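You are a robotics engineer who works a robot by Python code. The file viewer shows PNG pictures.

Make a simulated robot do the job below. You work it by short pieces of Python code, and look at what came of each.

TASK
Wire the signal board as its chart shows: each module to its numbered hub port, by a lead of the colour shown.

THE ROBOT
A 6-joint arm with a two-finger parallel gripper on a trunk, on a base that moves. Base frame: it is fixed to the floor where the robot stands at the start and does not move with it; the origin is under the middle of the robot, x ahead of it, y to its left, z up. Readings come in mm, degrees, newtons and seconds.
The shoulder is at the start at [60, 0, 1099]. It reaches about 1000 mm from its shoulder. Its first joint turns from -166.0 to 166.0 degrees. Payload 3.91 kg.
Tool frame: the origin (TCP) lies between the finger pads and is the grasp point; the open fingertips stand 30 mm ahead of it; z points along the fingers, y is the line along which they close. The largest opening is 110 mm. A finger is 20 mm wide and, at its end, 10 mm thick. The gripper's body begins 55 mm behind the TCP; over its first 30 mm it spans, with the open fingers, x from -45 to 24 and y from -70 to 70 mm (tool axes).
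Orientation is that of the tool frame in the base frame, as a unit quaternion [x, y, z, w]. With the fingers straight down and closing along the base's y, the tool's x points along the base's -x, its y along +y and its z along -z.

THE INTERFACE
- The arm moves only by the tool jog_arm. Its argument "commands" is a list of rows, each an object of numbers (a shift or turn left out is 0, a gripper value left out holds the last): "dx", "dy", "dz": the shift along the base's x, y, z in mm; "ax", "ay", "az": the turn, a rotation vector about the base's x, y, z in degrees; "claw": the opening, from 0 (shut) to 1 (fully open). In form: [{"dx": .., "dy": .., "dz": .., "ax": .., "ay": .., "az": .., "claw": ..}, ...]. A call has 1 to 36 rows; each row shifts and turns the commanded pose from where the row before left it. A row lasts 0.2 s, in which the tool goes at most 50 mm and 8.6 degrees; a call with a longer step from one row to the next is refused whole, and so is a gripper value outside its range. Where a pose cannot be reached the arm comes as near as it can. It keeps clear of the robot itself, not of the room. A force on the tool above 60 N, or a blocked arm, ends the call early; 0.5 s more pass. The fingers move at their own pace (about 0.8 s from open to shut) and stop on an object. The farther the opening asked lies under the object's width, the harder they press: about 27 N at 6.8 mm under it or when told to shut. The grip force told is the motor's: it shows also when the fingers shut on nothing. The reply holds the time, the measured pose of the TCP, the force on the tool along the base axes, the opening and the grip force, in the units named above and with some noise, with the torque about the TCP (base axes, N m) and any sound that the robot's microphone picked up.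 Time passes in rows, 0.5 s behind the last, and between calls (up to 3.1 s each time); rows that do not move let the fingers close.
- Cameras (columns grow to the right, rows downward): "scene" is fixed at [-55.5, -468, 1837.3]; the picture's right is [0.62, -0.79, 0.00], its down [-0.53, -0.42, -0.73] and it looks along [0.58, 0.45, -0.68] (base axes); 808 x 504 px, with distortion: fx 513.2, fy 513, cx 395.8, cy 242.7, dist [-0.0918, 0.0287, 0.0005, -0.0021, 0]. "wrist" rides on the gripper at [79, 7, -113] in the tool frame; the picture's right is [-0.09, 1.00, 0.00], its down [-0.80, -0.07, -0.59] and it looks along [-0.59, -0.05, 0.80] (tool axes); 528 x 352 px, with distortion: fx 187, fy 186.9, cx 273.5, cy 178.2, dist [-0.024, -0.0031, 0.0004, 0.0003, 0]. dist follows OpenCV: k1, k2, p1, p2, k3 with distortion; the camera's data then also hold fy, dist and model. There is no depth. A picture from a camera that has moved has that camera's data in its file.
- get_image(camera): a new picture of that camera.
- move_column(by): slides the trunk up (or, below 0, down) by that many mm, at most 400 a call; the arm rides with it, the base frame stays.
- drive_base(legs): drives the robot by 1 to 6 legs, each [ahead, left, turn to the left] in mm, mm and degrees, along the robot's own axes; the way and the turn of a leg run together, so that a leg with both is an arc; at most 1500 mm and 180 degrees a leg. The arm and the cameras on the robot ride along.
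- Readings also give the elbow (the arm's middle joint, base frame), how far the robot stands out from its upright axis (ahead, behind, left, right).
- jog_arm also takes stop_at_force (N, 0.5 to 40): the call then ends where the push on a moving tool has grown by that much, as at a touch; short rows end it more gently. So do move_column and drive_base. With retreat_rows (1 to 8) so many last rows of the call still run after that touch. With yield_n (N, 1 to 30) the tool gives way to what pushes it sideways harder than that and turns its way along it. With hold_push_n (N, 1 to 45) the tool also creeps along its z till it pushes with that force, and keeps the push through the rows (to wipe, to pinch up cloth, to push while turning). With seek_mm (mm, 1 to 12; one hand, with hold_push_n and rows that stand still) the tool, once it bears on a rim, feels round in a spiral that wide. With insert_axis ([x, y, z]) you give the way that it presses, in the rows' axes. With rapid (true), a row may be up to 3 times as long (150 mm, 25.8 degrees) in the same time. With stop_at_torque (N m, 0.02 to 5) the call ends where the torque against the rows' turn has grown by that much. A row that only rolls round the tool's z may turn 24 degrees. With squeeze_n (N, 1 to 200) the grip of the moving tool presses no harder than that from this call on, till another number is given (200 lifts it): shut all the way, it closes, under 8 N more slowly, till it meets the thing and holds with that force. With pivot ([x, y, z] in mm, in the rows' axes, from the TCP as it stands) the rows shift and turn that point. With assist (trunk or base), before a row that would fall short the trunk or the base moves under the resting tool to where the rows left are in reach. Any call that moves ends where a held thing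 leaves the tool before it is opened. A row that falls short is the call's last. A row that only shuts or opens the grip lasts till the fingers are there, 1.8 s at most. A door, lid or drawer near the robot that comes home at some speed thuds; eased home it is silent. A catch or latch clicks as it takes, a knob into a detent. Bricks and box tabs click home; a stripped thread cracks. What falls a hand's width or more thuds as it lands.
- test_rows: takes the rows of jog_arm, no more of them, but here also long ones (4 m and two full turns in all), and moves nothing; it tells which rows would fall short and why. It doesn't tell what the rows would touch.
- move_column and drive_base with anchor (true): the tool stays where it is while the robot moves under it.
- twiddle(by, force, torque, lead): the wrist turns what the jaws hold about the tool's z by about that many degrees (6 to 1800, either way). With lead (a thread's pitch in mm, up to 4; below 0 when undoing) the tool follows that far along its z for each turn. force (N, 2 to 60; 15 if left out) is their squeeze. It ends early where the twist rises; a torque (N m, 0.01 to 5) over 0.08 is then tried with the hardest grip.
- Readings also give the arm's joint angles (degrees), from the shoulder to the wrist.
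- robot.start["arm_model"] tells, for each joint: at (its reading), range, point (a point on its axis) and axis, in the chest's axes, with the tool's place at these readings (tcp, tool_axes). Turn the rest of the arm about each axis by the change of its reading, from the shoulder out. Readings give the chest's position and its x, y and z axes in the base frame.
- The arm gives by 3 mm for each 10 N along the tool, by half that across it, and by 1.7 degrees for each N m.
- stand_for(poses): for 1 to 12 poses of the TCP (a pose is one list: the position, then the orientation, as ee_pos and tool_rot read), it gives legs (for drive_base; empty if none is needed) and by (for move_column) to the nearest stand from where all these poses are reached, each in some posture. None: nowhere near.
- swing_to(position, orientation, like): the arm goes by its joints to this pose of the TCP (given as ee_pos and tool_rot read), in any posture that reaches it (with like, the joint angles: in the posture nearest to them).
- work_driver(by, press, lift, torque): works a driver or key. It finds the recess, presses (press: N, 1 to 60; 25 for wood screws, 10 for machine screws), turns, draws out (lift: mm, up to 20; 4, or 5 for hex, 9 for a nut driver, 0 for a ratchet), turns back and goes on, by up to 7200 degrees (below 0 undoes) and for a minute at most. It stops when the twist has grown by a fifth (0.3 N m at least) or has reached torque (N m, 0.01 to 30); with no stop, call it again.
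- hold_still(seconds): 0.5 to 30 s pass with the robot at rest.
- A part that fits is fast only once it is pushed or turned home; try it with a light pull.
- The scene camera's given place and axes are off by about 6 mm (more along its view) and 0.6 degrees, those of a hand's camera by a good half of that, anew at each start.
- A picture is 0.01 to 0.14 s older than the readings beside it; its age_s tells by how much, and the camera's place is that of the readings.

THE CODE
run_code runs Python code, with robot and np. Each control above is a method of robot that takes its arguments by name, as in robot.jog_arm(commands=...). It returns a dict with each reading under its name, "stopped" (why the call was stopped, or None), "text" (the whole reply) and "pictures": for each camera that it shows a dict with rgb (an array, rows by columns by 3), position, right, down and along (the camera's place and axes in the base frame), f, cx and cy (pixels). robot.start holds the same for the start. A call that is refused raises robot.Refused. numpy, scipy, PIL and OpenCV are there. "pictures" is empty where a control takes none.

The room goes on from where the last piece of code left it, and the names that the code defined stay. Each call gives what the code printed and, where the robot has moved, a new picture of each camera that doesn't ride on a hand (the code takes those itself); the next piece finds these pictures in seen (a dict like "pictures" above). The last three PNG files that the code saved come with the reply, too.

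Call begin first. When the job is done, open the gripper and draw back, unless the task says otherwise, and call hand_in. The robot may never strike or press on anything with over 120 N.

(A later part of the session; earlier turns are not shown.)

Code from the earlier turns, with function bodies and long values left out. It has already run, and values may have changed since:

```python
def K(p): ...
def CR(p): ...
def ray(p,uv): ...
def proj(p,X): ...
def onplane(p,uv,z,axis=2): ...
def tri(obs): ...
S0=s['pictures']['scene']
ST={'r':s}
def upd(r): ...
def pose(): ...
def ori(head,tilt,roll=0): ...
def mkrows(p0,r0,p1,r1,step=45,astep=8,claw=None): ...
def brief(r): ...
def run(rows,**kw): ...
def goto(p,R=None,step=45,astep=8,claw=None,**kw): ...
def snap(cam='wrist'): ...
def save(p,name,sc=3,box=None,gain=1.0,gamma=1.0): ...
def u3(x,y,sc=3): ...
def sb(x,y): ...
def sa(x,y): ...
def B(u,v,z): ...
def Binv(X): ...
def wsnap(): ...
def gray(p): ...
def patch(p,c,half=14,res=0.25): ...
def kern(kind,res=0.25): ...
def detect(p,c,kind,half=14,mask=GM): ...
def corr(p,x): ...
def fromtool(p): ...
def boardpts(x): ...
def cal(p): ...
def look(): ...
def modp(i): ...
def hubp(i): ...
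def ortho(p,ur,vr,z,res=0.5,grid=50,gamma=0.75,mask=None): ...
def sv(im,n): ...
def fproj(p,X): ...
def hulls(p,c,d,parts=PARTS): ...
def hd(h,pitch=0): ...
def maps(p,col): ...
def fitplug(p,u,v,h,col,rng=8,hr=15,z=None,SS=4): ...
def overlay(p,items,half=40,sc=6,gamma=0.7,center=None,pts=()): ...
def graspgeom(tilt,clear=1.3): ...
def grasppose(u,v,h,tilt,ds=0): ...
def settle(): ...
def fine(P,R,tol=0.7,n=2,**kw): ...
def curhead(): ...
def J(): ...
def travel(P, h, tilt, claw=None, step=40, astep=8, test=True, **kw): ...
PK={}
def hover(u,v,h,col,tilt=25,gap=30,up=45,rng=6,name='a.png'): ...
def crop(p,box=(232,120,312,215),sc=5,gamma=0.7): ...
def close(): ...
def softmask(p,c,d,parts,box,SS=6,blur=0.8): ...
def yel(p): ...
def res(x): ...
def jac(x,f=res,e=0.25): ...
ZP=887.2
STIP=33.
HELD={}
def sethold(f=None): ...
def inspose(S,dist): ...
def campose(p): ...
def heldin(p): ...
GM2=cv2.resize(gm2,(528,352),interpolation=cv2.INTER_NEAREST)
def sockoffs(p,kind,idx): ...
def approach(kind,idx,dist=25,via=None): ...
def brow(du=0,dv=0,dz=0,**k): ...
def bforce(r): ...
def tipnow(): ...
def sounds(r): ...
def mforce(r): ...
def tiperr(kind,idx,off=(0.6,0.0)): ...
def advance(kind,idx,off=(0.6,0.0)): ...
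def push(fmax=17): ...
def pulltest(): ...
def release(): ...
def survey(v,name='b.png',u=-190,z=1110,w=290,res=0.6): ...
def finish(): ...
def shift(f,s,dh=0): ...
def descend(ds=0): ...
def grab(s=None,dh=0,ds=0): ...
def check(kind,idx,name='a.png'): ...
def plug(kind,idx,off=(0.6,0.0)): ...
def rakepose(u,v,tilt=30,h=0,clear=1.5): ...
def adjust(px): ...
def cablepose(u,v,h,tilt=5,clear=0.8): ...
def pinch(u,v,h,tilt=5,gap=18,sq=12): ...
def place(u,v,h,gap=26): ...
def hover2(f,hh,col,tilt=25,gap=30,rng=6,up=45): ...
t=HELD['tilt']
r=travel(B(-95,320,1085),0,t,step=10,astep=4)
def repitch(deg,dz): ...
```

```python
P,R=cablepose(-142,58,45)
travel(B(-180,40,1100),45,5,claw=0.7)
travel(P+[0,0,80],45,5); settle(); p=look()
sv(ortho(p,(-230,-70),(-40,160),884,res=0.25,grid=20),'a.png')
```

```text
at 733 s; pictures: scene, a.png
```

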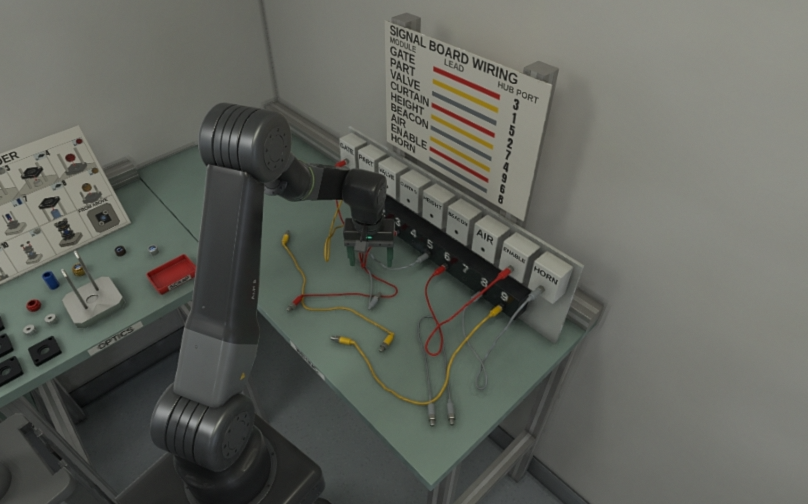

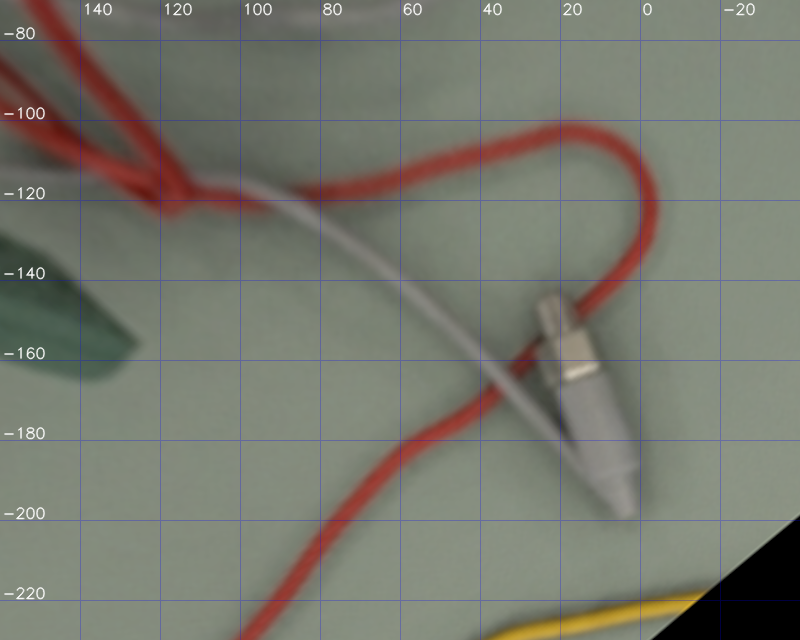

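```python
im=pinch(-144,56,45,gap=18)
run([brow(-1,-1,10)]*4)
r=travel(B(-155,10,1020),70,5,step=8,astep=3,stop_at_force=4); print(brief(r))
r=travel(B(-155,-35,1045),85,5,step=8,astep=3,stop_at_force=4); print(brief(r))
settle(); p=look(); q=snap('scene')
sv(np.hstack([im,crop(p,box=(180,0,360,190),sc=2)]),'a.png'); save(q,'b.png',sc=4,box=(300,200,470,370),gamma=0.8);
```

```text
t=736.6 pos=[586.1, 105.8, 912.9] F=[0.9, 0.4, -0.3] T=[-0.01, 0.03, 0.02] gap=17.8 grip=0.0 J=[-17.8, 50.5, 0.0, 85.0, 1.9, 39.6, -18.9] stop=None [0.52 0.89 1.36]
t=738.9 pos=[587.8, 103.6, 912.0] F=[-0.5, 1.2, -0.2] T=[-0.03, -0.01, 0.04] gap=3.9 grip=12.3 J=[-17.7, 50.5, 0.0, 85.1, 2.1, 39.4, -19.2] stop=None
t=744.5 pos=[567.9, 64.3, 1021.6] F=[0.5, 0.7, -0.8] T=[-0.01, 0.01, 0.0] gap=3.9 grip=12.3 J=[-13.1, 38.0, 0.0, 85.1, 4.2, 53.8, -49.4] stop=None
t=747.7 pos=[559.9, 19.0, 1044.6] F=[0.0, 1.1, -1.2] T=[-0.02, 0.01, 0.01] gap=3.9 grip=12.4 J=[-7.6, 35.3, 0.0, 85.1, 5.9, 57.7, -71.2] stop=None
at 749 s; pictures: scene, a.png, b.png
```

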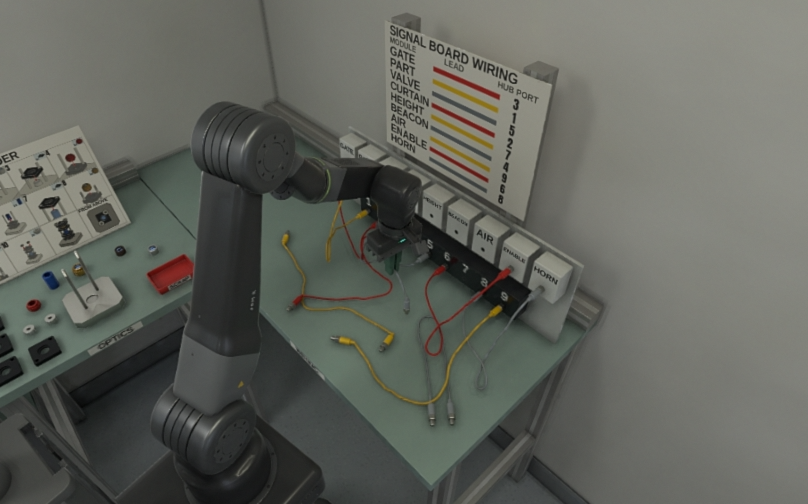

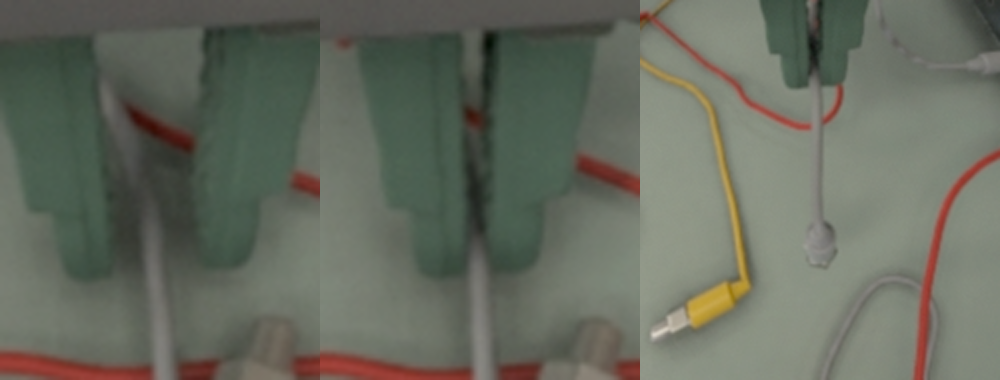

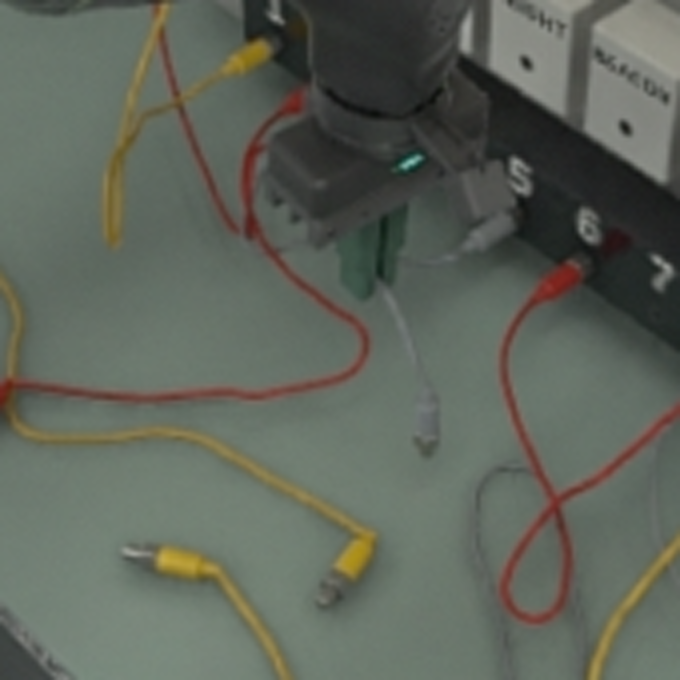

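```python
X,e=tri([(S0,(406.5,313)),(p,(269.3,58))]); tipb=Binv(X); tb=Binv(pose()[0]); print(tipb,e,tb)
# land the tip near (-160,-78)
pin0=tb-[0,0,27]; off=tipb-pin0; print('tip from pinch',off)
land=np.array([-160,-80,882.]); pin1=land-off
travel(B(*(pin1+[0,0,27+8])),85,5,step=6)
R0_=np.linalg.norm(off); ph0=np.arctan2(-off[1],-off[2])
for a in np.linspace(0,1,8)[1:]:
    ph=ph0+a*(np.radians(88)-ph0); Rr=R0_+a*(152-R0_)
    r=travel(B(pin1[0]+a*(-152-pin1[0]),land[1]+Rr*np.sin(ph),land[2]+Rr*np.cos(ph)+29),85,5,step=6,stop_at_force=4)
    if r['stopped']: break
print(brief(r),Binv(pose()[0]))
p=look(); sv(crop(p,box=(180,0,360,215),sc=3),'a.png')
```

```text
[-165.81  -93.58  943.52] [array([1. , 0.2]), array([1.8, 1.8])] [-155.4   -36.22 1045.  ]
tip from pinch [-10.41 -57.36 -74.48]
t=759.9 pos=[582.4, 126.0, 916.3] F=[0.2, 0.5, -0.1] T=[0.0, -0.02, -0.03] gap=3.9 grip=12.4 J=[-18.8, 50.6, 0.0, 83.0, 6.0, 43.4, -60.8] stop=None [-151.14   72.98  916.3 ]
at 760 s; pictures: scene, a.png
```

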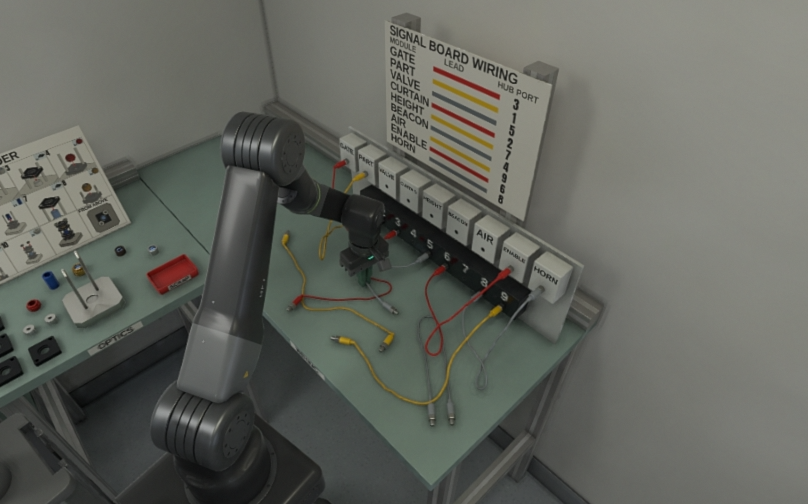

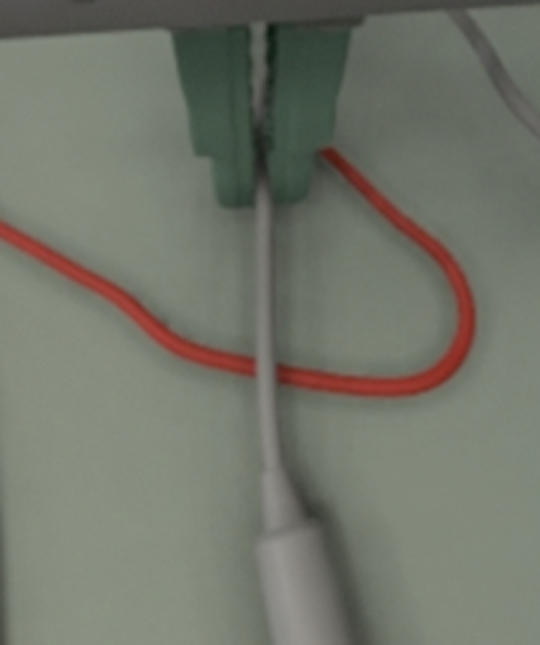

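```python
r=run([dict(claw=18/110),{},{}]); r=run([dict(dz=10)]*12)
travel(B(-170,-25,1060),0,10,claw=0.8); settle(); p=look()
f=fitplug(p,-155,-27,-88,'g',rng=12,hr=20); print(f)
im=ortho(p,(-260,-30),(-140,180),ZP,res=0.45,grid=20)
travel(B(f[0],f[1]+8,1040),f[2],25,claw=28/110)
hover(*f,'g',gap=28); sv(im,'b.png')
```

```text
[-172.8  -16.6  -30. ]
fit [-169.4  -19.2  -32.4] t=771.1 pos=[536.5, 44.8, 958.0] F=[-0.6, 0.0, -0.2] T=[-0.02, 0.01, 0.0] gap=28.3 grip=0.1 J=[-18.8, 40.6, 0.0, 110.6, -56.1, 25.7, 109.2] stop=None
at 771 s; pictures: scene, a.png, b.png
```

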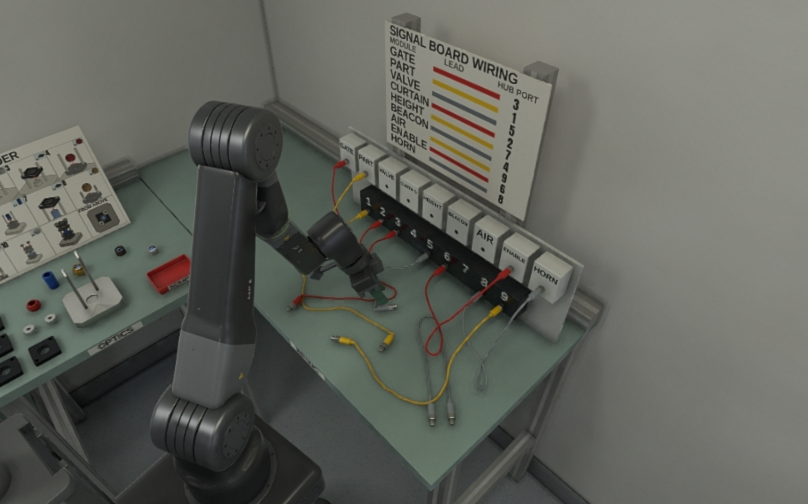

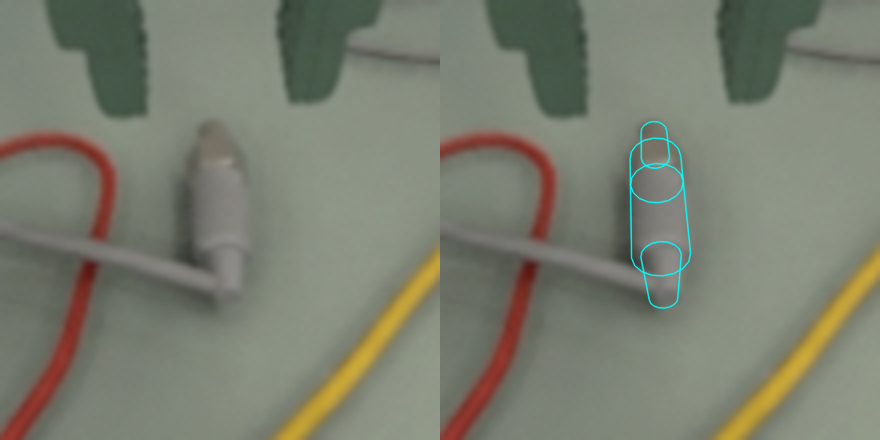

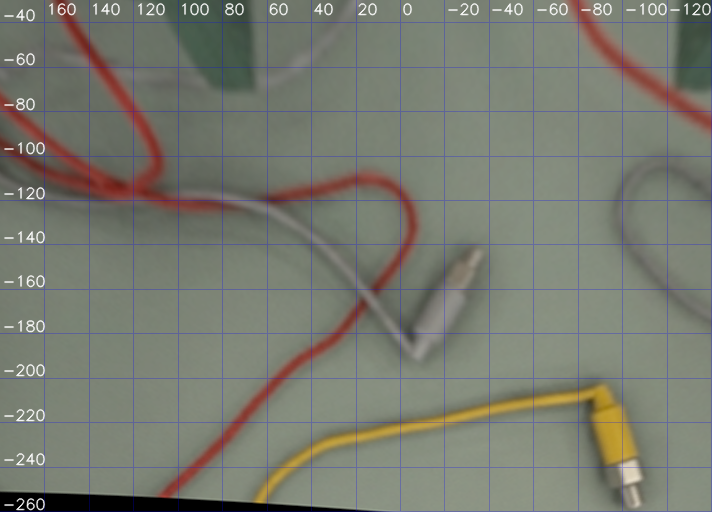

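```python
grab(s=0)
t=HELD['tilt']
r=travel(B(-140,20,1010),-15,t,step=10,astep=4); print(brief(r))
r=travel(B(-110,100,1075),0,t,step=8,astep=4,stop_at_force=4); print(brief(r))
r=travel(B(-80,150,1090),0,t,step=8,astep=4,stop_at_force=4); print(brief(r))
approach('m',3);
```

```text
down [1.82 0.08 0.2 ] [-0.5, 0.5, 0.0] [-16.6, 47.2, 0.0, 110.5, -68.4, 22.8, 122.9]
closed t=775.8 pos=[541.0, 42.6, 912.9] F=[-1.0, 0.5, 2.0] T=[-0.01, -0.09, 0.0] gap=12.7 grip=27.0 J=[-16.7, 47.0, 0.0, 110.4, -67.9, 23.0, 122.5] stop=None
{'c': array([ 3.02,  2.  , 26.92]), 'd': array([-0.91,  0.  ,  0.42]), 'tilt': np.float64(24.918874978254983), 'col': 'g'}
t=779.1 pos=[584.7, 73.2, 1010.7] F=[0.4, -0.2, -1.0] T=[0.04, 0.01, 0.01] gap=12.6 grip=27.0 J=[-20.3, 37.4, 0.0, 100.6, -38.1, 29.2, 76.8] stop=None
t=783.9 pos=[626.8, 145.8, 1075.1] F=[0.6, -0.6, 0.4] T=[-0.05, -0.03, 0.02] gap=12.6 grip=26.9 J=[-25.1, 36.1, 0.0, 86.3, -22.3, 38.9, 49.8] stop=None
t=787.4 pos=[665.5, 189.4, 1090.5] F=[-0.4, -0.4, -0.3] T=[-0.01, 0.02, -0.04] gap=12.6 grip=26.5 J=[-27.6, 40.5, 0.0, 75.1, -20.7, 45.9, 49.3] stop=None
t=789.5 pos=[681.4, 191.8, 1091.7] F=[-0.4, -0.1, -0.3] T=[0.05, 0.0, 0.0] gap=12.6 grip=26.9 J=[-27.1, 42.3, 0.0, 71.8, -20.0, 47.4, 47.9] stop=None
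tip-socket [-23.81   1.02  -0.62] offs {3: [0.0, -0.5, 0.9], 4: [0.5, -0.2, 1.0], 5: [0.5, -0.2, 1.0], 6: [0.5, -0.2, 1.0]}
at 790 s; pictures: scene, a.png
```

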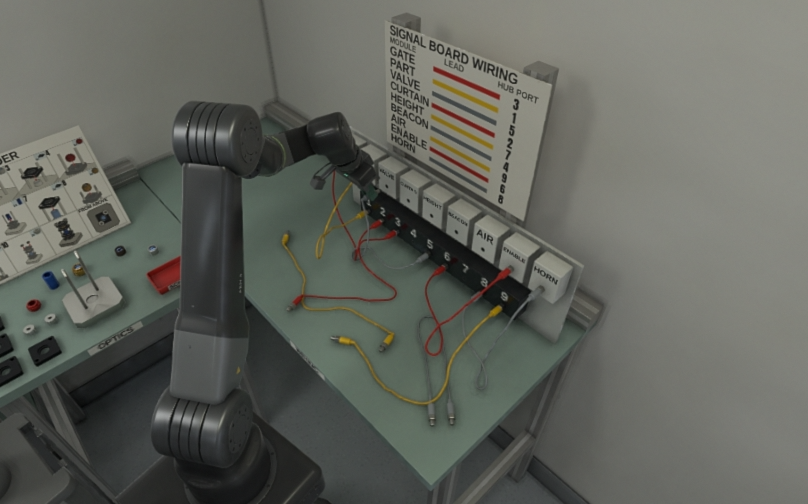

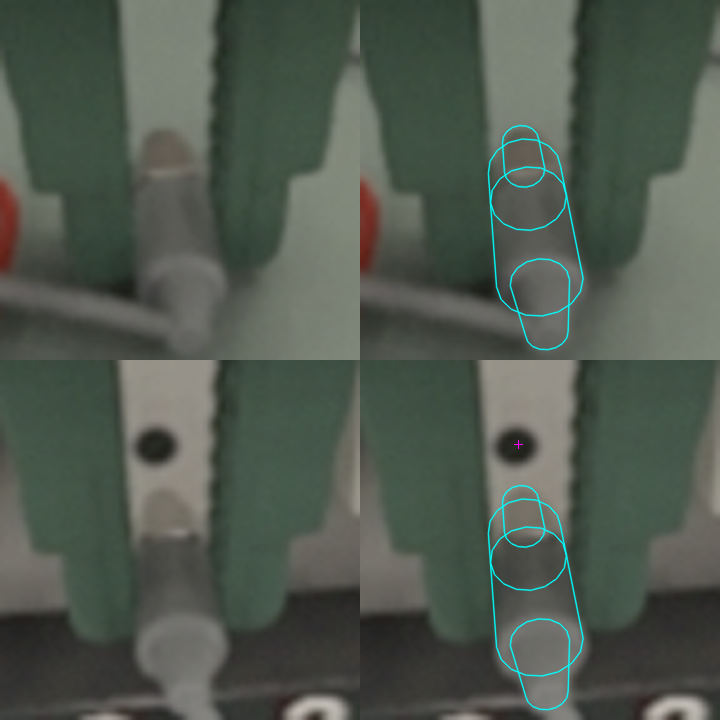

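```python
adjust(-0.5)
if plug('m',3,(0.9,0.0)): survey(-80,u=-215,z=1140,w=310,res=0.6)
```

```text
adjust dz,ds -0.29656405658657387 -0.5003166490155543
e0 [-24.31  -0.38  -0.66] 3
e1 [-8.11 -1.35 -0.78] 3
e2 [-4.74  0.69 -0.36] 3
in [   5.59  156.61 1066.32] [-4.57 -1.31 -3.18] [0.0, 0.19, -0.03] [] False
  push [   7.28  157.64 1066.1 ] [-5.6  -1.84 -0.78] []
  push [   7.26  157.44 1065.22] [-7.63 -1.34 -0.81] []
  push [   7.7   157.45 1065.24] [-9.69 -1.95 -0.58] []
  push [   8.74  157.37 1065.62] [-11.03  -1.24  -0.67] []
  push [  10.75  156.93 1065.94] [-10.32  -1.03  -0.53] []
  push [  13.38  158.7  1065.84] [-10.2   -1.45  -0.57] ['heard: snap']
  push [  13.58  158.78 1065.92] [-13.52  -0.56  -0.78] []
pull [ 5.73 -0.84 -3.26] moved [ 0.04 -0.1   0.17] []
open 27.5 [-0.1, -0.1, 0.1] []
at 813 s; pictures: scene, a.png, b.png
```

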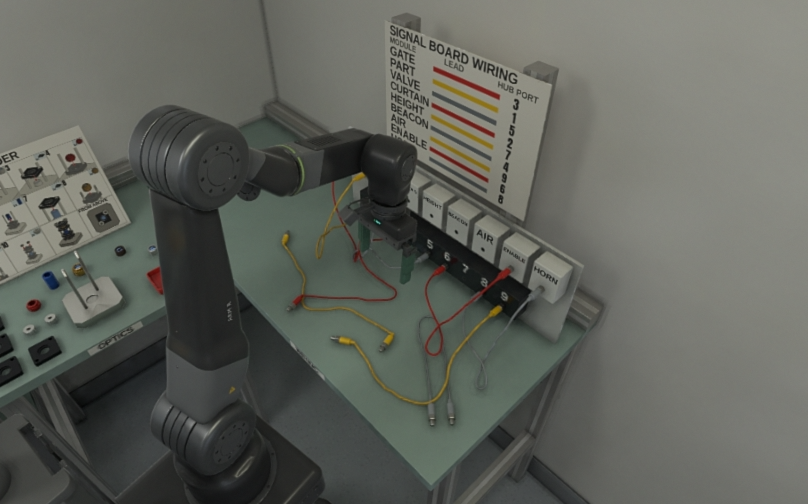

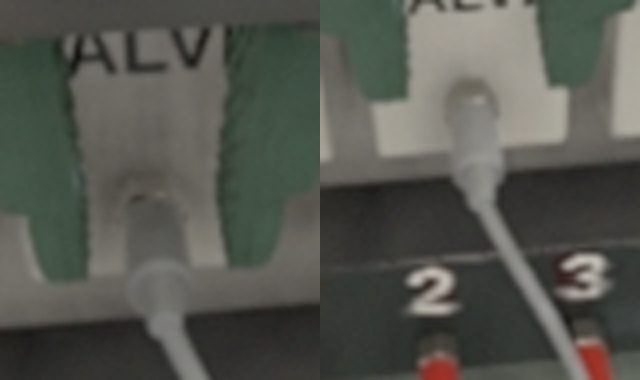

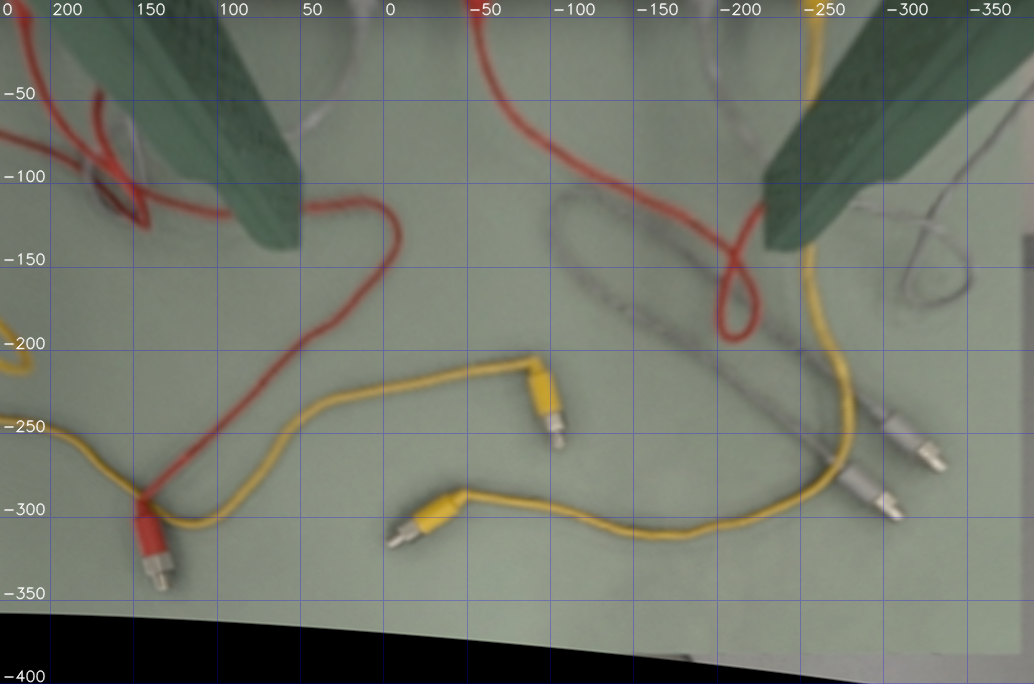

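```python
p=ST['sv']; f=fitplug(p,-226,-97,-164,'y'); print(f)
travel(B(-226,-90,1100),-80,10,claw=30/110)
travel(B(f[0],f[1],1040),-150,25)
im=hover2(f,-151,'y'); sv(im,'a.png')
```

```text
[-225.3  -95.5 -161.6]
[-227.3 -100.2 -161.6] t=820.6 pos=[488.0, -23.1, 958.0] F=[0.3, -0.3, 0.1] T=[0.03, -0.01, 0.02] gap=30.5 grip=0.1 J=[-7.9, 46.7, 0.0, 88.0, -4.8, 69.6, 171.2] stop=None
at 821 s; pictures: scene, a.png
```

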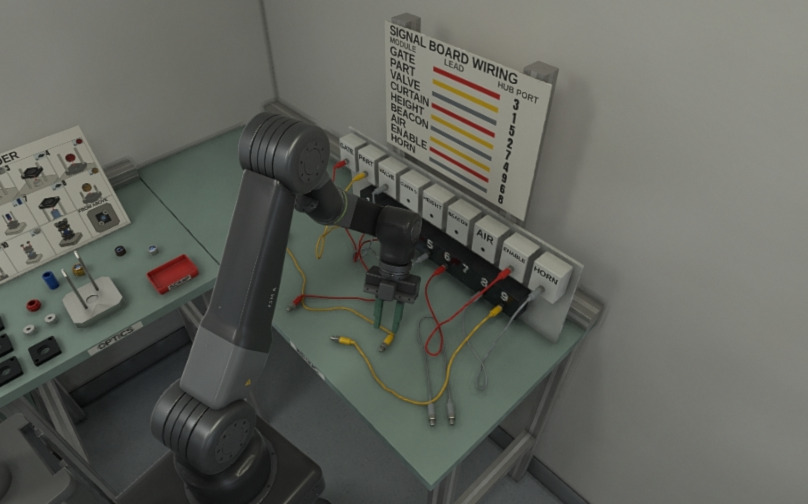

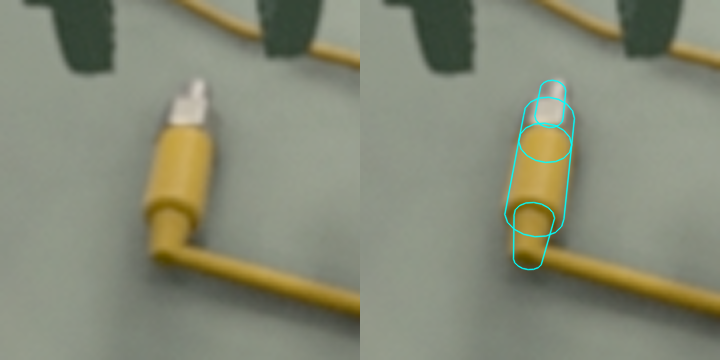

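```python
PK['f'][2]=-147
grab(s=-1.0)
t=HELD['tilt']
r=travel(B(-200,-100,1000),-90,t,step=10,astep=4)
r=travel(B(-150,-112,1000),0,t,step=10,astep=4)
r=travel(B(-90,-116,985),0,t,step=10,astep=4); print(brief(r))
approach('h',7);
```

```text
down [ 0.66  2.94 -0.8 ] [-0.1, 0.1, -0.5] [-8.5, 51.3, 0.0, 90.0, -6.9, 62.9, 169.9]
closed t=825.4 pos=[484.3, -23.9, 912.3] F=[-0.7, 1.0, 3.2] T=[-0.05, 0.09, 0.0] gap=13.2 grip=26.8 J=[-8.4, 51.4, 0.0, 89.8, -6.9, 63.3, 169.9] stop=None
{'c': array([ 1.45,  2.  , 26.88]), 'd': array([-0.91,  0.  ,  0.42]), 'tilt': np.float64(25.003258606835654), 'col': 'y'}
t=837.0 pos=[609.6, -70.3, 984.1] F=[-0.4, 0.6, 1.0] T=[0.01, -0.04, 0.02] gap=13.1 grip=27.2 J=[-0.9, 40.7, 0.0, 96.3, -14.2, 19.0, 23.0] stop=None
t=840.0 pos=[631.4, -76.2, 968.6] F=[0.7, 0.5, 0.2] T=[0.01, 0.0, 0.04] gap=13.1 grip=27.0 J=[-0.2, 44.4, 0.0, 92.3, -12.9, 19.4, 21.2] stop=None
tip-socket [-25.58   0.41   0.3 ] offs {4: [1.2, 0.2, 0.9]}
at 840 s; pictures: scene, a.png
```

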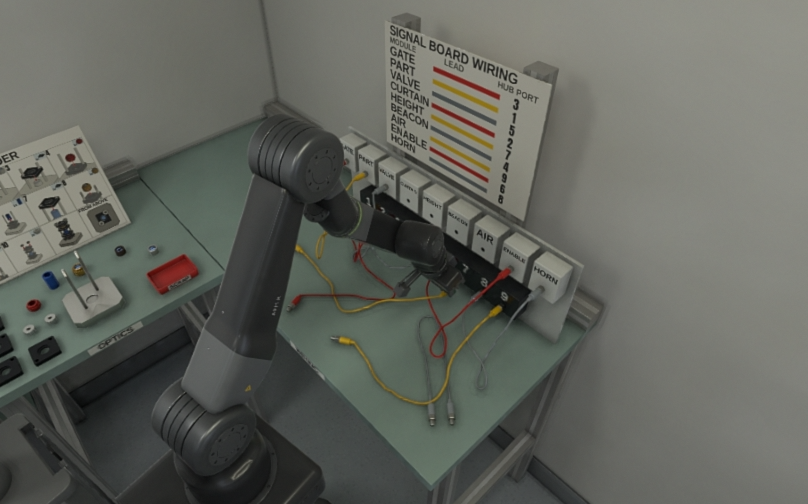

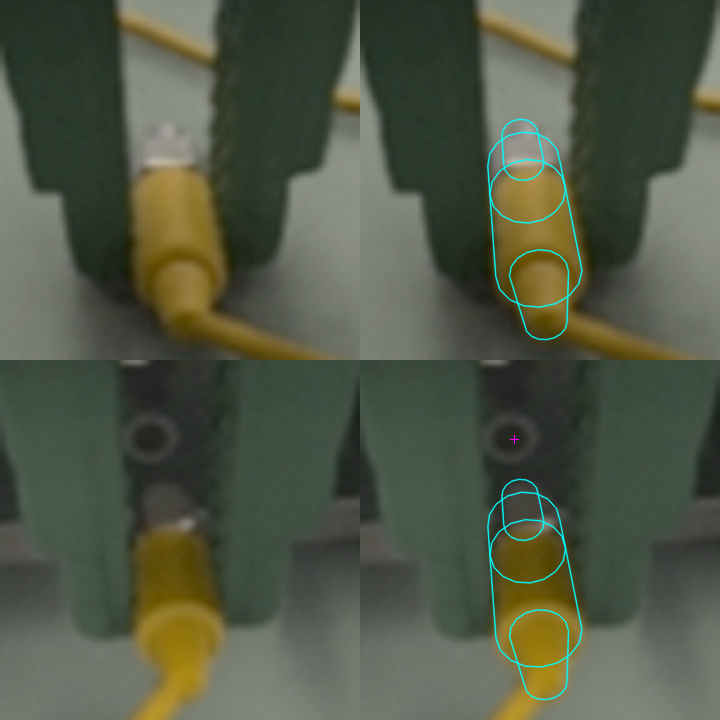

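```python
def tiperr(kind,idx,off=(0.6,0.0)):
    fn=(hubp if kind=='h' else modp); S=fn(idx)
    p=look(); c,d=heldin(p); tip=c+STIP*d; e=Binv(tip)-Binv(S)
    o=sockoffs(p,kind,idx); o.pop(idx,None)
    o={k:v for k,v in o.items() if np.hypot(*v[:2])<3.2}
    W=[(v[:2],np.array([1/(0.1+(0.3*abs(k-idx))**2),1/0.15])) for k,v in o.items()]
    if e[0]<-18:
        dd=detect(p,S,kind,half=11,mask=GM2)
        if dd and dd[1]>0.45: W.append(((Binv(dd[2])-Binv(S))[1:],np.array([8.,8.]))); print('own',W[-1][0],round(dd[1],2))
    m=sum(v*w for v,w in W)/(sum(w for v,w in W)+2.0) if W else np.zeros(2)
    e[1:]-=m+np.array(off); PK['pa']=p
    return e,len(W)
adjust(-0.8)
if plug('h',7,(0.9,0.0)): survey(0,u=-215,z=1150,w=350,res=0.65)
```

```text
adjust dz,ds -0.4834061699172423 -0.8004408621709171
own [0.25 0.25] 0.55
e0 [-26.39  -0.8   -0.4 ] 2
e1 [-9.76 -0.72  0.48] 1
e2 [-5.01  0.03  0.46] 1
in [   6.52 -114.39  942.72] [-4.2  -0.29  0.3 ] [0.08, 0.05, 0.01] [] False
  push [   7.54 -115.75  942.52] [-6.15  0.8   0.55] []
  push [   8.05 -115.76  942.42] [-8.28 -0.27  2.4 ] []
  push [   7.03 -114.73  943.55] [-10.41  -0.36   0.61] []
  push [   8.7  -114.37  943.75] [-12.75   0.74   1.78] []
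  push [  11.35 -114.49  943.25] [-10.28  -0.41   0.41] []
  push [  10.54 -114.8   942.84] [-10.24  -0.91   2.64] ['heard: snap']
  push [  10.79 -114.79  942.95] [-13.17   1.35   1.01] []
pull [ 4.53 -0.37 -0.93] moved [0.01 0.07 0.1 ] []
open 27.8 [-0.7, 1.1, 0.2] []
at 864 s; pictures: scene, a.png, b.png
```

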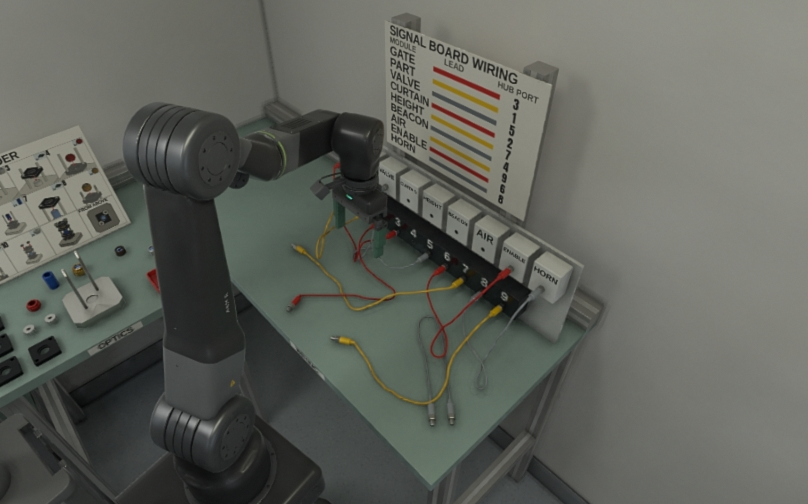

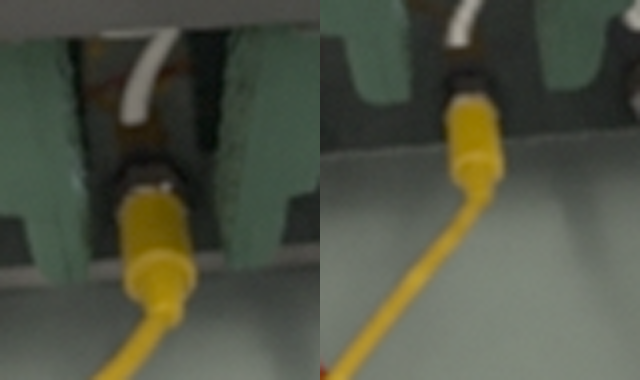

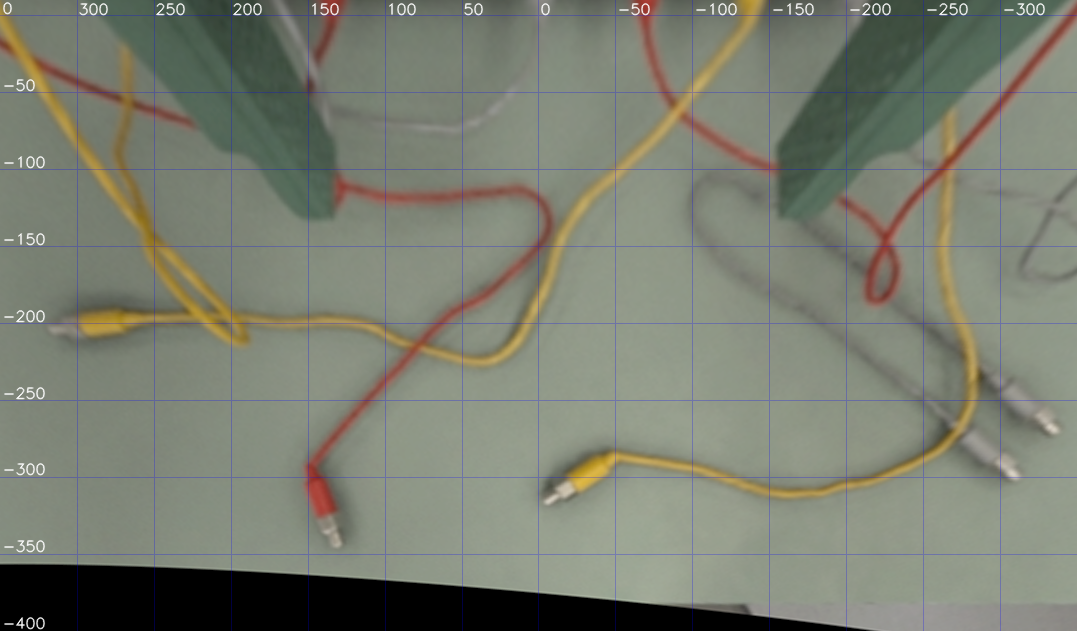

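```python
p=ST['sv']; f=fitplug(p,-298,-30,122,'y'); print(f)
travel(B(-290,-30,1090),70,10,claw=30/110)
travel(B(f[0],f[1],1040),f[2],25)
hover(*f,'y');
```

```text
[-297.2   -32.57  122.6 ]
fit [-299.8   -33.27  121.8 ] t=869.7 pos=[424.4, 40.0, 959.1] F=[0.8, 0.2, -0.5] T=[0.0, 0.03, 0.0] gap=30.0 grip=0.1 J=[-2.5, 37.2, 0.0, 101.9, 29.4, 53.4, -130.4] stop=None
at 870 s; pictures: scene, a.png
```

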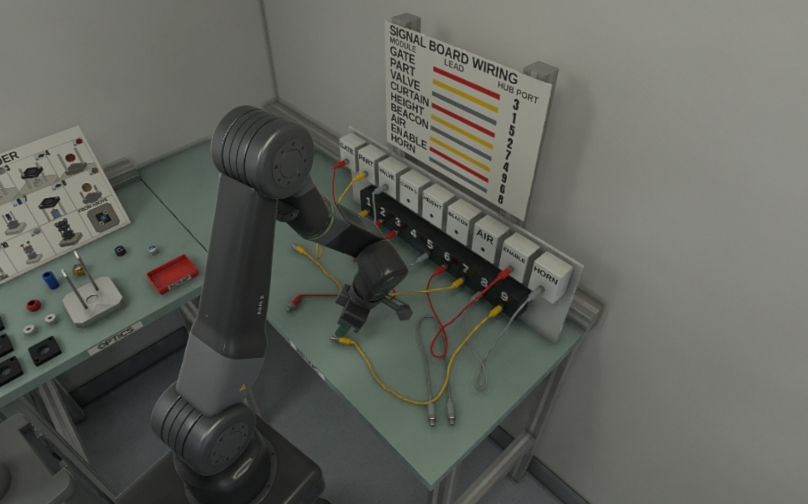

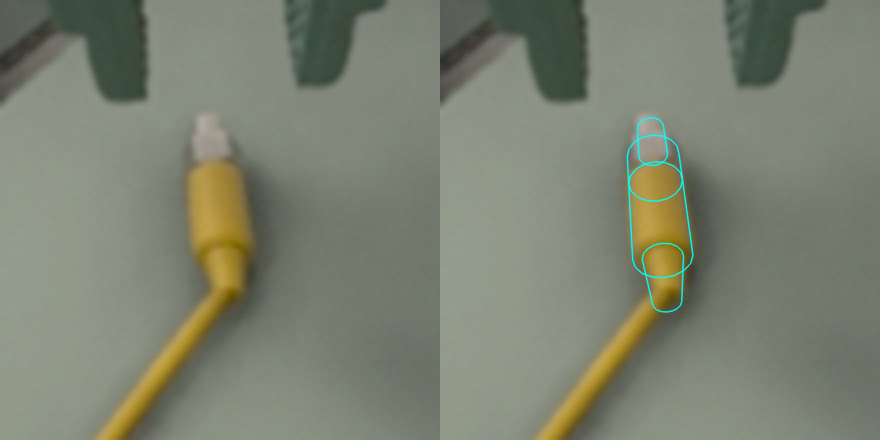

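```python
grab(s=1.6)
t=HELD['tilt']
r=travel(B(-290,-20,1150),100,t,step=12,astep=4)
r=travel(B(-190,-90,1220),40,t,step=12,astep=4)
r=travel(B(-90,-150,1120),0,t,step=12,astep=4); print(brief(r))
approach('m',7);
```

```text
down [-0.06  0.34 -1.1 ] [-0.2, 0.1, 1.2] [-2.4, 43.8, 0.0, 102.2, 32.4, 47.7, -135.1]
closed t=874.3 pos=[424.5, 43.3, 911.4] F=[0.3, 0.3, 2.0] T=[0.0, 0.02, 0.0] gap=15.2 grip=26.9 J=[-2.5, 43.9, 0.0, 102.1, 32.4, 47.8, -135.0] stop=None
{'c': array([ 3.63,  2.  , 24.88]), 'd': array([-0.91,  0.  ,  0.42]), 'tilt': np.float64(25.00479703929197), 'col': 'y'}
STOPPED t=877.1 pos=[424.0, 45.1, 1004.0] F=[0.5, -0.3, 0.2] T=[0.01, 0.0, -0.01] gap=0.0 grip=20.9 J=[-2.9, 30.7, 0.0, 102.3, 29.5, 56.6, -121.3] stop=stopped in row 7: the held thing left the tool; the commanded pose is now the measured one
t=885.8 pos=[605.3, -103.6, 1119.1] F=[0.2, -1.0, 1.3] T=[-0.03, 0.02, 0.0] gap=0.0 grip=21.6 J=[3.0, 28.0, 0.0, 87.3, -4.3, 40.5, 9.2] stop=None
t=888.4 pos=[627.7, -115.4, 1089.4] F=[-0.5, -0.6, -0.5] T=[-0.02, 0.01, 0.01] gap=0.0 grip=21.2 J=[4.1, 32.9, 0.0, 85.4, -4.3, 36.9, 8.6] stop=None
tip-socket [-25.73   0.73  -0.78] offs {4: [0.2, 0.0, 1.0], 5: [0.3, 0.0, 1.0], 6: [0.5, -0.2, 1.0]}
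at 888 s; pictures: scene, a.png
```

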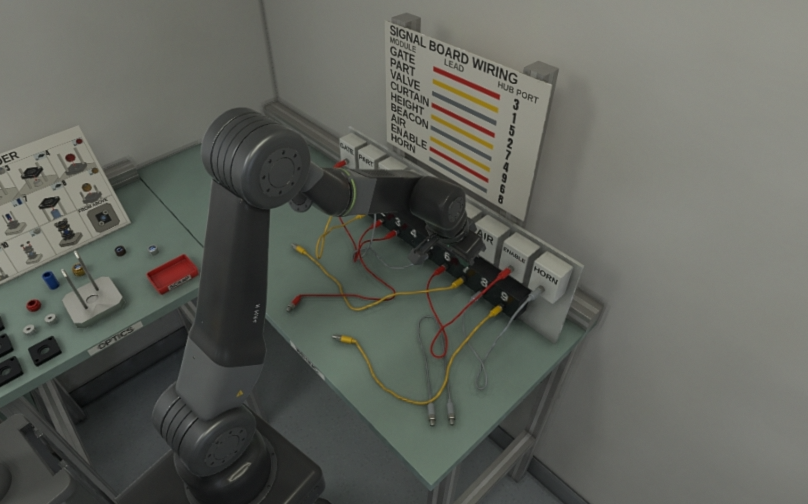

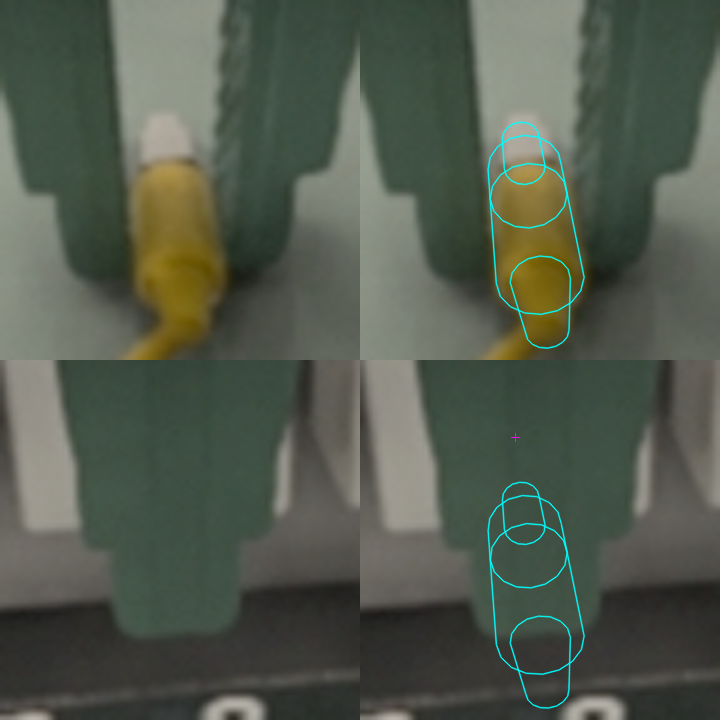

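```python
_travel=travel
def carry(P,h,t=None,**kw):
    kw.setdefault('step',11); kw.setdefault('astep',4)
    r=_travel(P,h,HELD['tilt'] if t is None else t,**kw)
    if r['stopped'] or not 11<r['finger_gap']<14.2: raise RuntimeError('carry: '+brief(r))
    return r
def grab(s=None,dh=0,ds=-2.0):
    if s is None: s=0 if PK['col']=='g' else 2
    PK['f']=shift(PK['f'],s,dh); descend(ds); r=close(); sethold()
    PK['i0']=overlay(PK['p1'],[heldin(PK['p1'])],half=36,sc=5,center=(272,165))
    if not 11.5<r['finger_gap']<13.6:
        sv(PK['i0'],'a.png'); raise RuntimeError('odd gap')
    return run([dict(dz=10)]*3)
travel(B(-200,-100,1120),20,15)
travel(B(-280,-30,1040),80,10,claw=0.8); settle(); p=look()
f=fitplug(p,-296,-30,122,'y',rng=12,hr=25); print(f)
im=ortho(p,(-380,-220),(-120,60),ZP,res=0.4,grid=20)
travel(B(f[0],f[1],1010),f[2],25,claw=30/110)
hover(*f,'y'); sv(im,'b.png')
```

```text
[-294.5  -31.2  121.4]
fit [-294.8  -32.5  121.2] t=896.3 pos=[429.3, 40.5, 957.9] F=[0.5, 0.1, -0.7] T=[0.02, -0.01, -0.01] gap=29.9 grip=0.0 J=[-2.4, 37.5, 0.0, 101.4, 29.6, 53.4, -129.8] stop=None
at 896 s; pictures: scene, a.png, b.png
```

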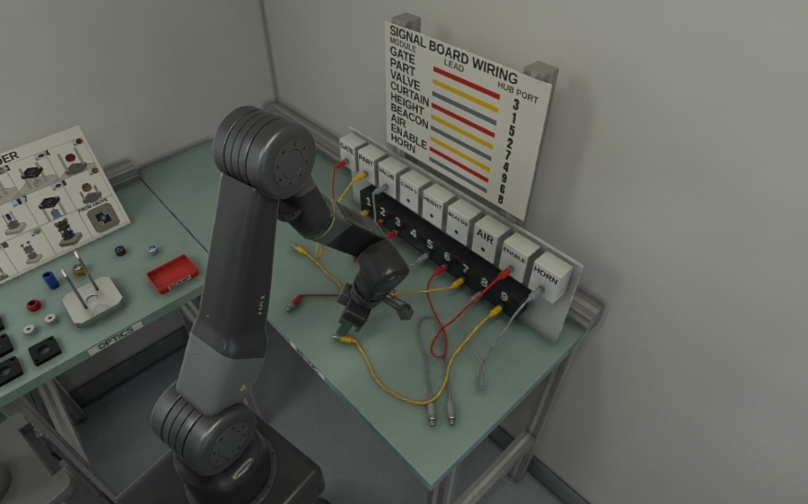

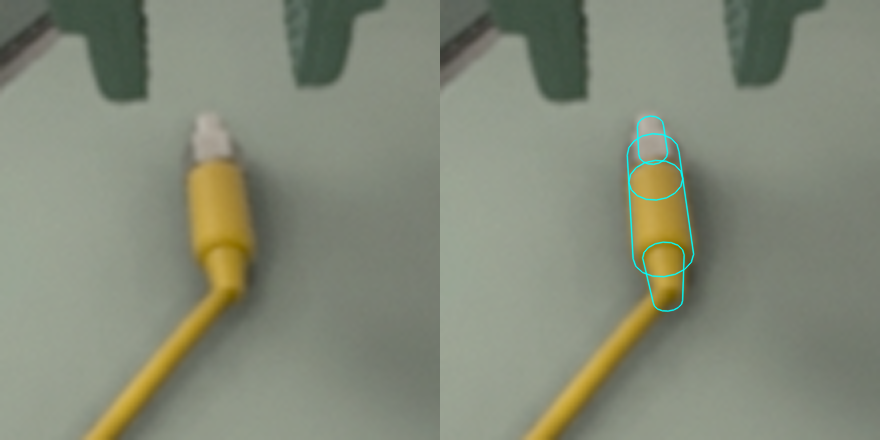

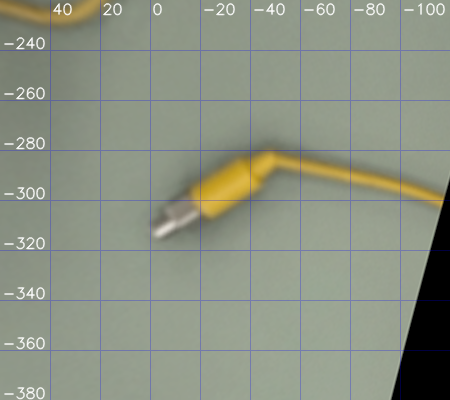

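```python
r=grab(s=1.4,ds=-3.0); r=settle(); print(brief(r))
p=look(); sv(np.vstack([PK['i0'],overlay(p,[heldin(p)],half=36,sc=5,center=(272,165))]),'a.png')
```

```text
down [-0.03 -1.94 -0.4 ] [-0.3, 0.2, -0.3] [-1.5, 44.1, 0.0, 101.2, 31.7, 48.9, -134.2]
closed t=901.6 pos=[429.1, 35.9, 911.6] F=[-0.1, 0.0, -0.2] T=[0.0, 0.0, 0.0] gap=12.8 grip=27.1 J=[-1.5, 44.2, 0.0, 101.2, 31.7, 48.8, -134.2] stop=None
{'c': array([-1.77,  2.  , 27.78]), 'd': array([-0.91,  0.  ,  0.42]), 'tilt': np.float64(25.103323021064075), 'col': 'y'}
t=903.1 pos=[427.8, 34.9, 942.9] F=[-0.4, 0.0, -0.5] T=[-0.02, -0.02, 0.0] gap=12.7 grip=27.1 J=[-1.6, 39.9, 0.0, 101.3, 30.0, 52.4, -131.3] stop=None
at 903 s; pictures: scene, a.png
```

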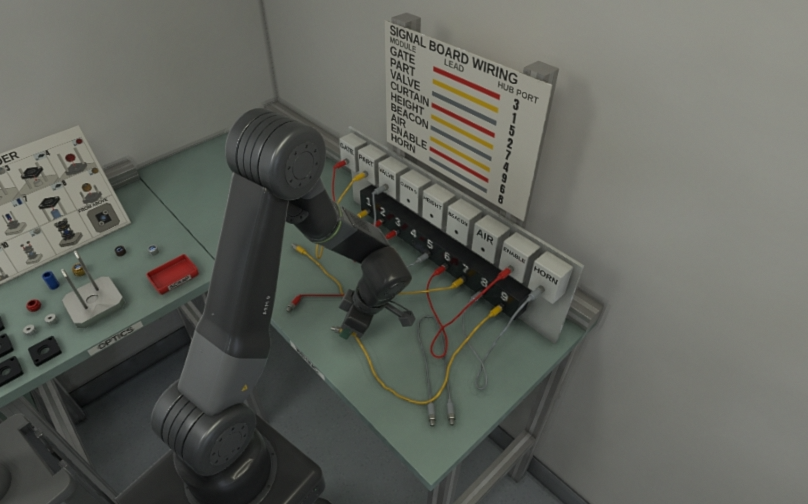

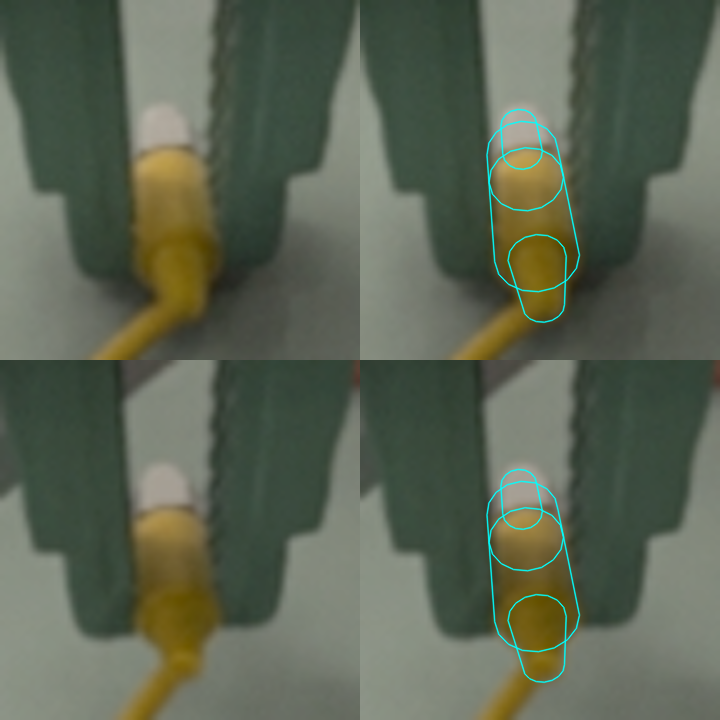

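```python
carry(B(-290,-20,1150),100)
carry(B(-190,-90,1220),40)
carry(B(-95,-150,1120),0)
approach('m',7);
```

```text
t=917.2 pos=[621.6, -115.2, 1090.3] F=[-0.4, -0.4, 1.2] T=[0.02, -0.02, 0.0] gap=12.7 grip=27.3 J=[4.1, 32.2, 0.0, 86.6, -4.6, 36.4, 9.0] stop=None
tip-socket [-25.91  -0.17  -0.3 ] offs {4: [0.2, 0.5, 1.0], 5: [0.3, 0.5, 1.0], 6: [0.3, 0.5, 1.0], 7: [0.3, 0.2, 0.8]}
at 917 s; pictures: scene, a.png
```

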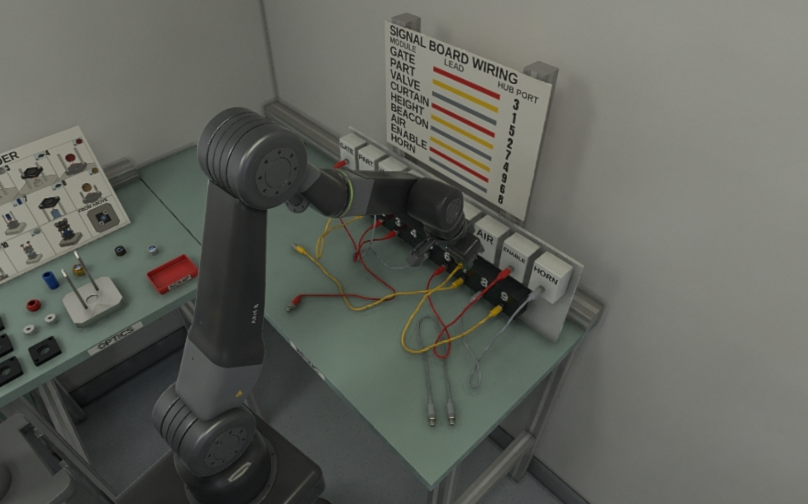

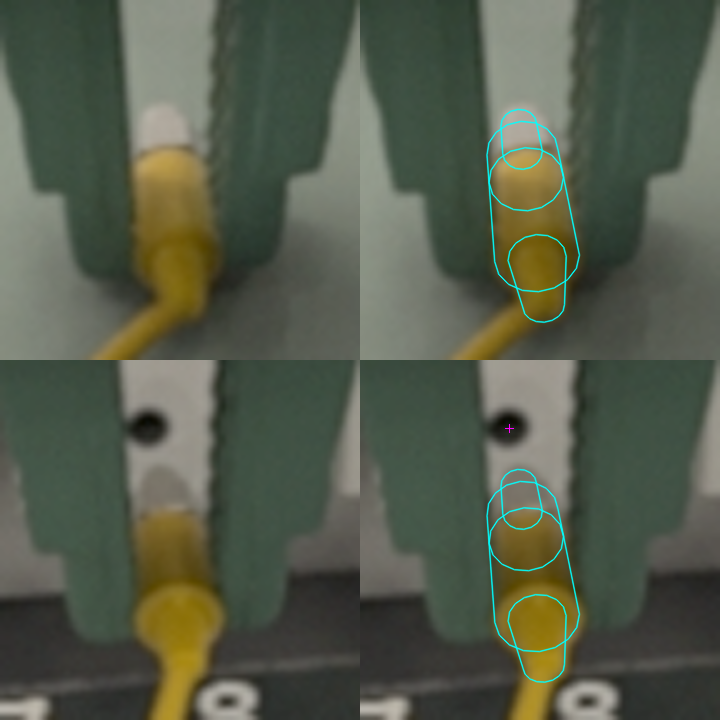

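```python
adjust(0.9)
if plug('m',7,(0.5,0.0)): survey(-130,u=-225,z=1160,w=290,res=0.6)
```

```text
adjust dz,ds 0.5629822854709725 0.9056558901864022
own [0.25 0.25] 0.76
e0 [-25.    -0.9   -0.14] 4
e1 [-10.18  -0.22   0.06] 3
e2 [-4.58 -0.05 -0.35] 3
in [   5.75 -155.91 1065.63] [-2.71  0.18 -1.11] [0.04, 0.09, 0.03] [] False
  push [   6.32 -154.5  1067.03] [-4.88  0.32 -0.1 ] []
  push [   7.7  -154.85 1065.62] [-5.66 -0.15 -1.37] []
  push [   8.11 -155.49 1067.02] [-8.67 -0.35  0.14] []
  push [   8.37 -155.55 1066.93] [-9.2  -0.3  -0.45] []
  push [   9.85 -155.86 1066.65] [-11.99  -0.25  -0.56] []
  push [  13.06 -154.2  1065.85] [-9.79 -0.11 -1.03] ['heard: snap']
  push [  13.55 -154.11 1065.75] [-10.05   0.07  -0.33] []
  push [  13.6  -153.95 1065.75] [-13.86  -1.73  -1.19] []
pull [ 7.   -2.32 -0.81] moved [ 0.05 -1.06  0.57] []
open 28.0 [0.6, 0.4, 0.0] []
at 942 s; pictures: scene, a.png, b.png
```

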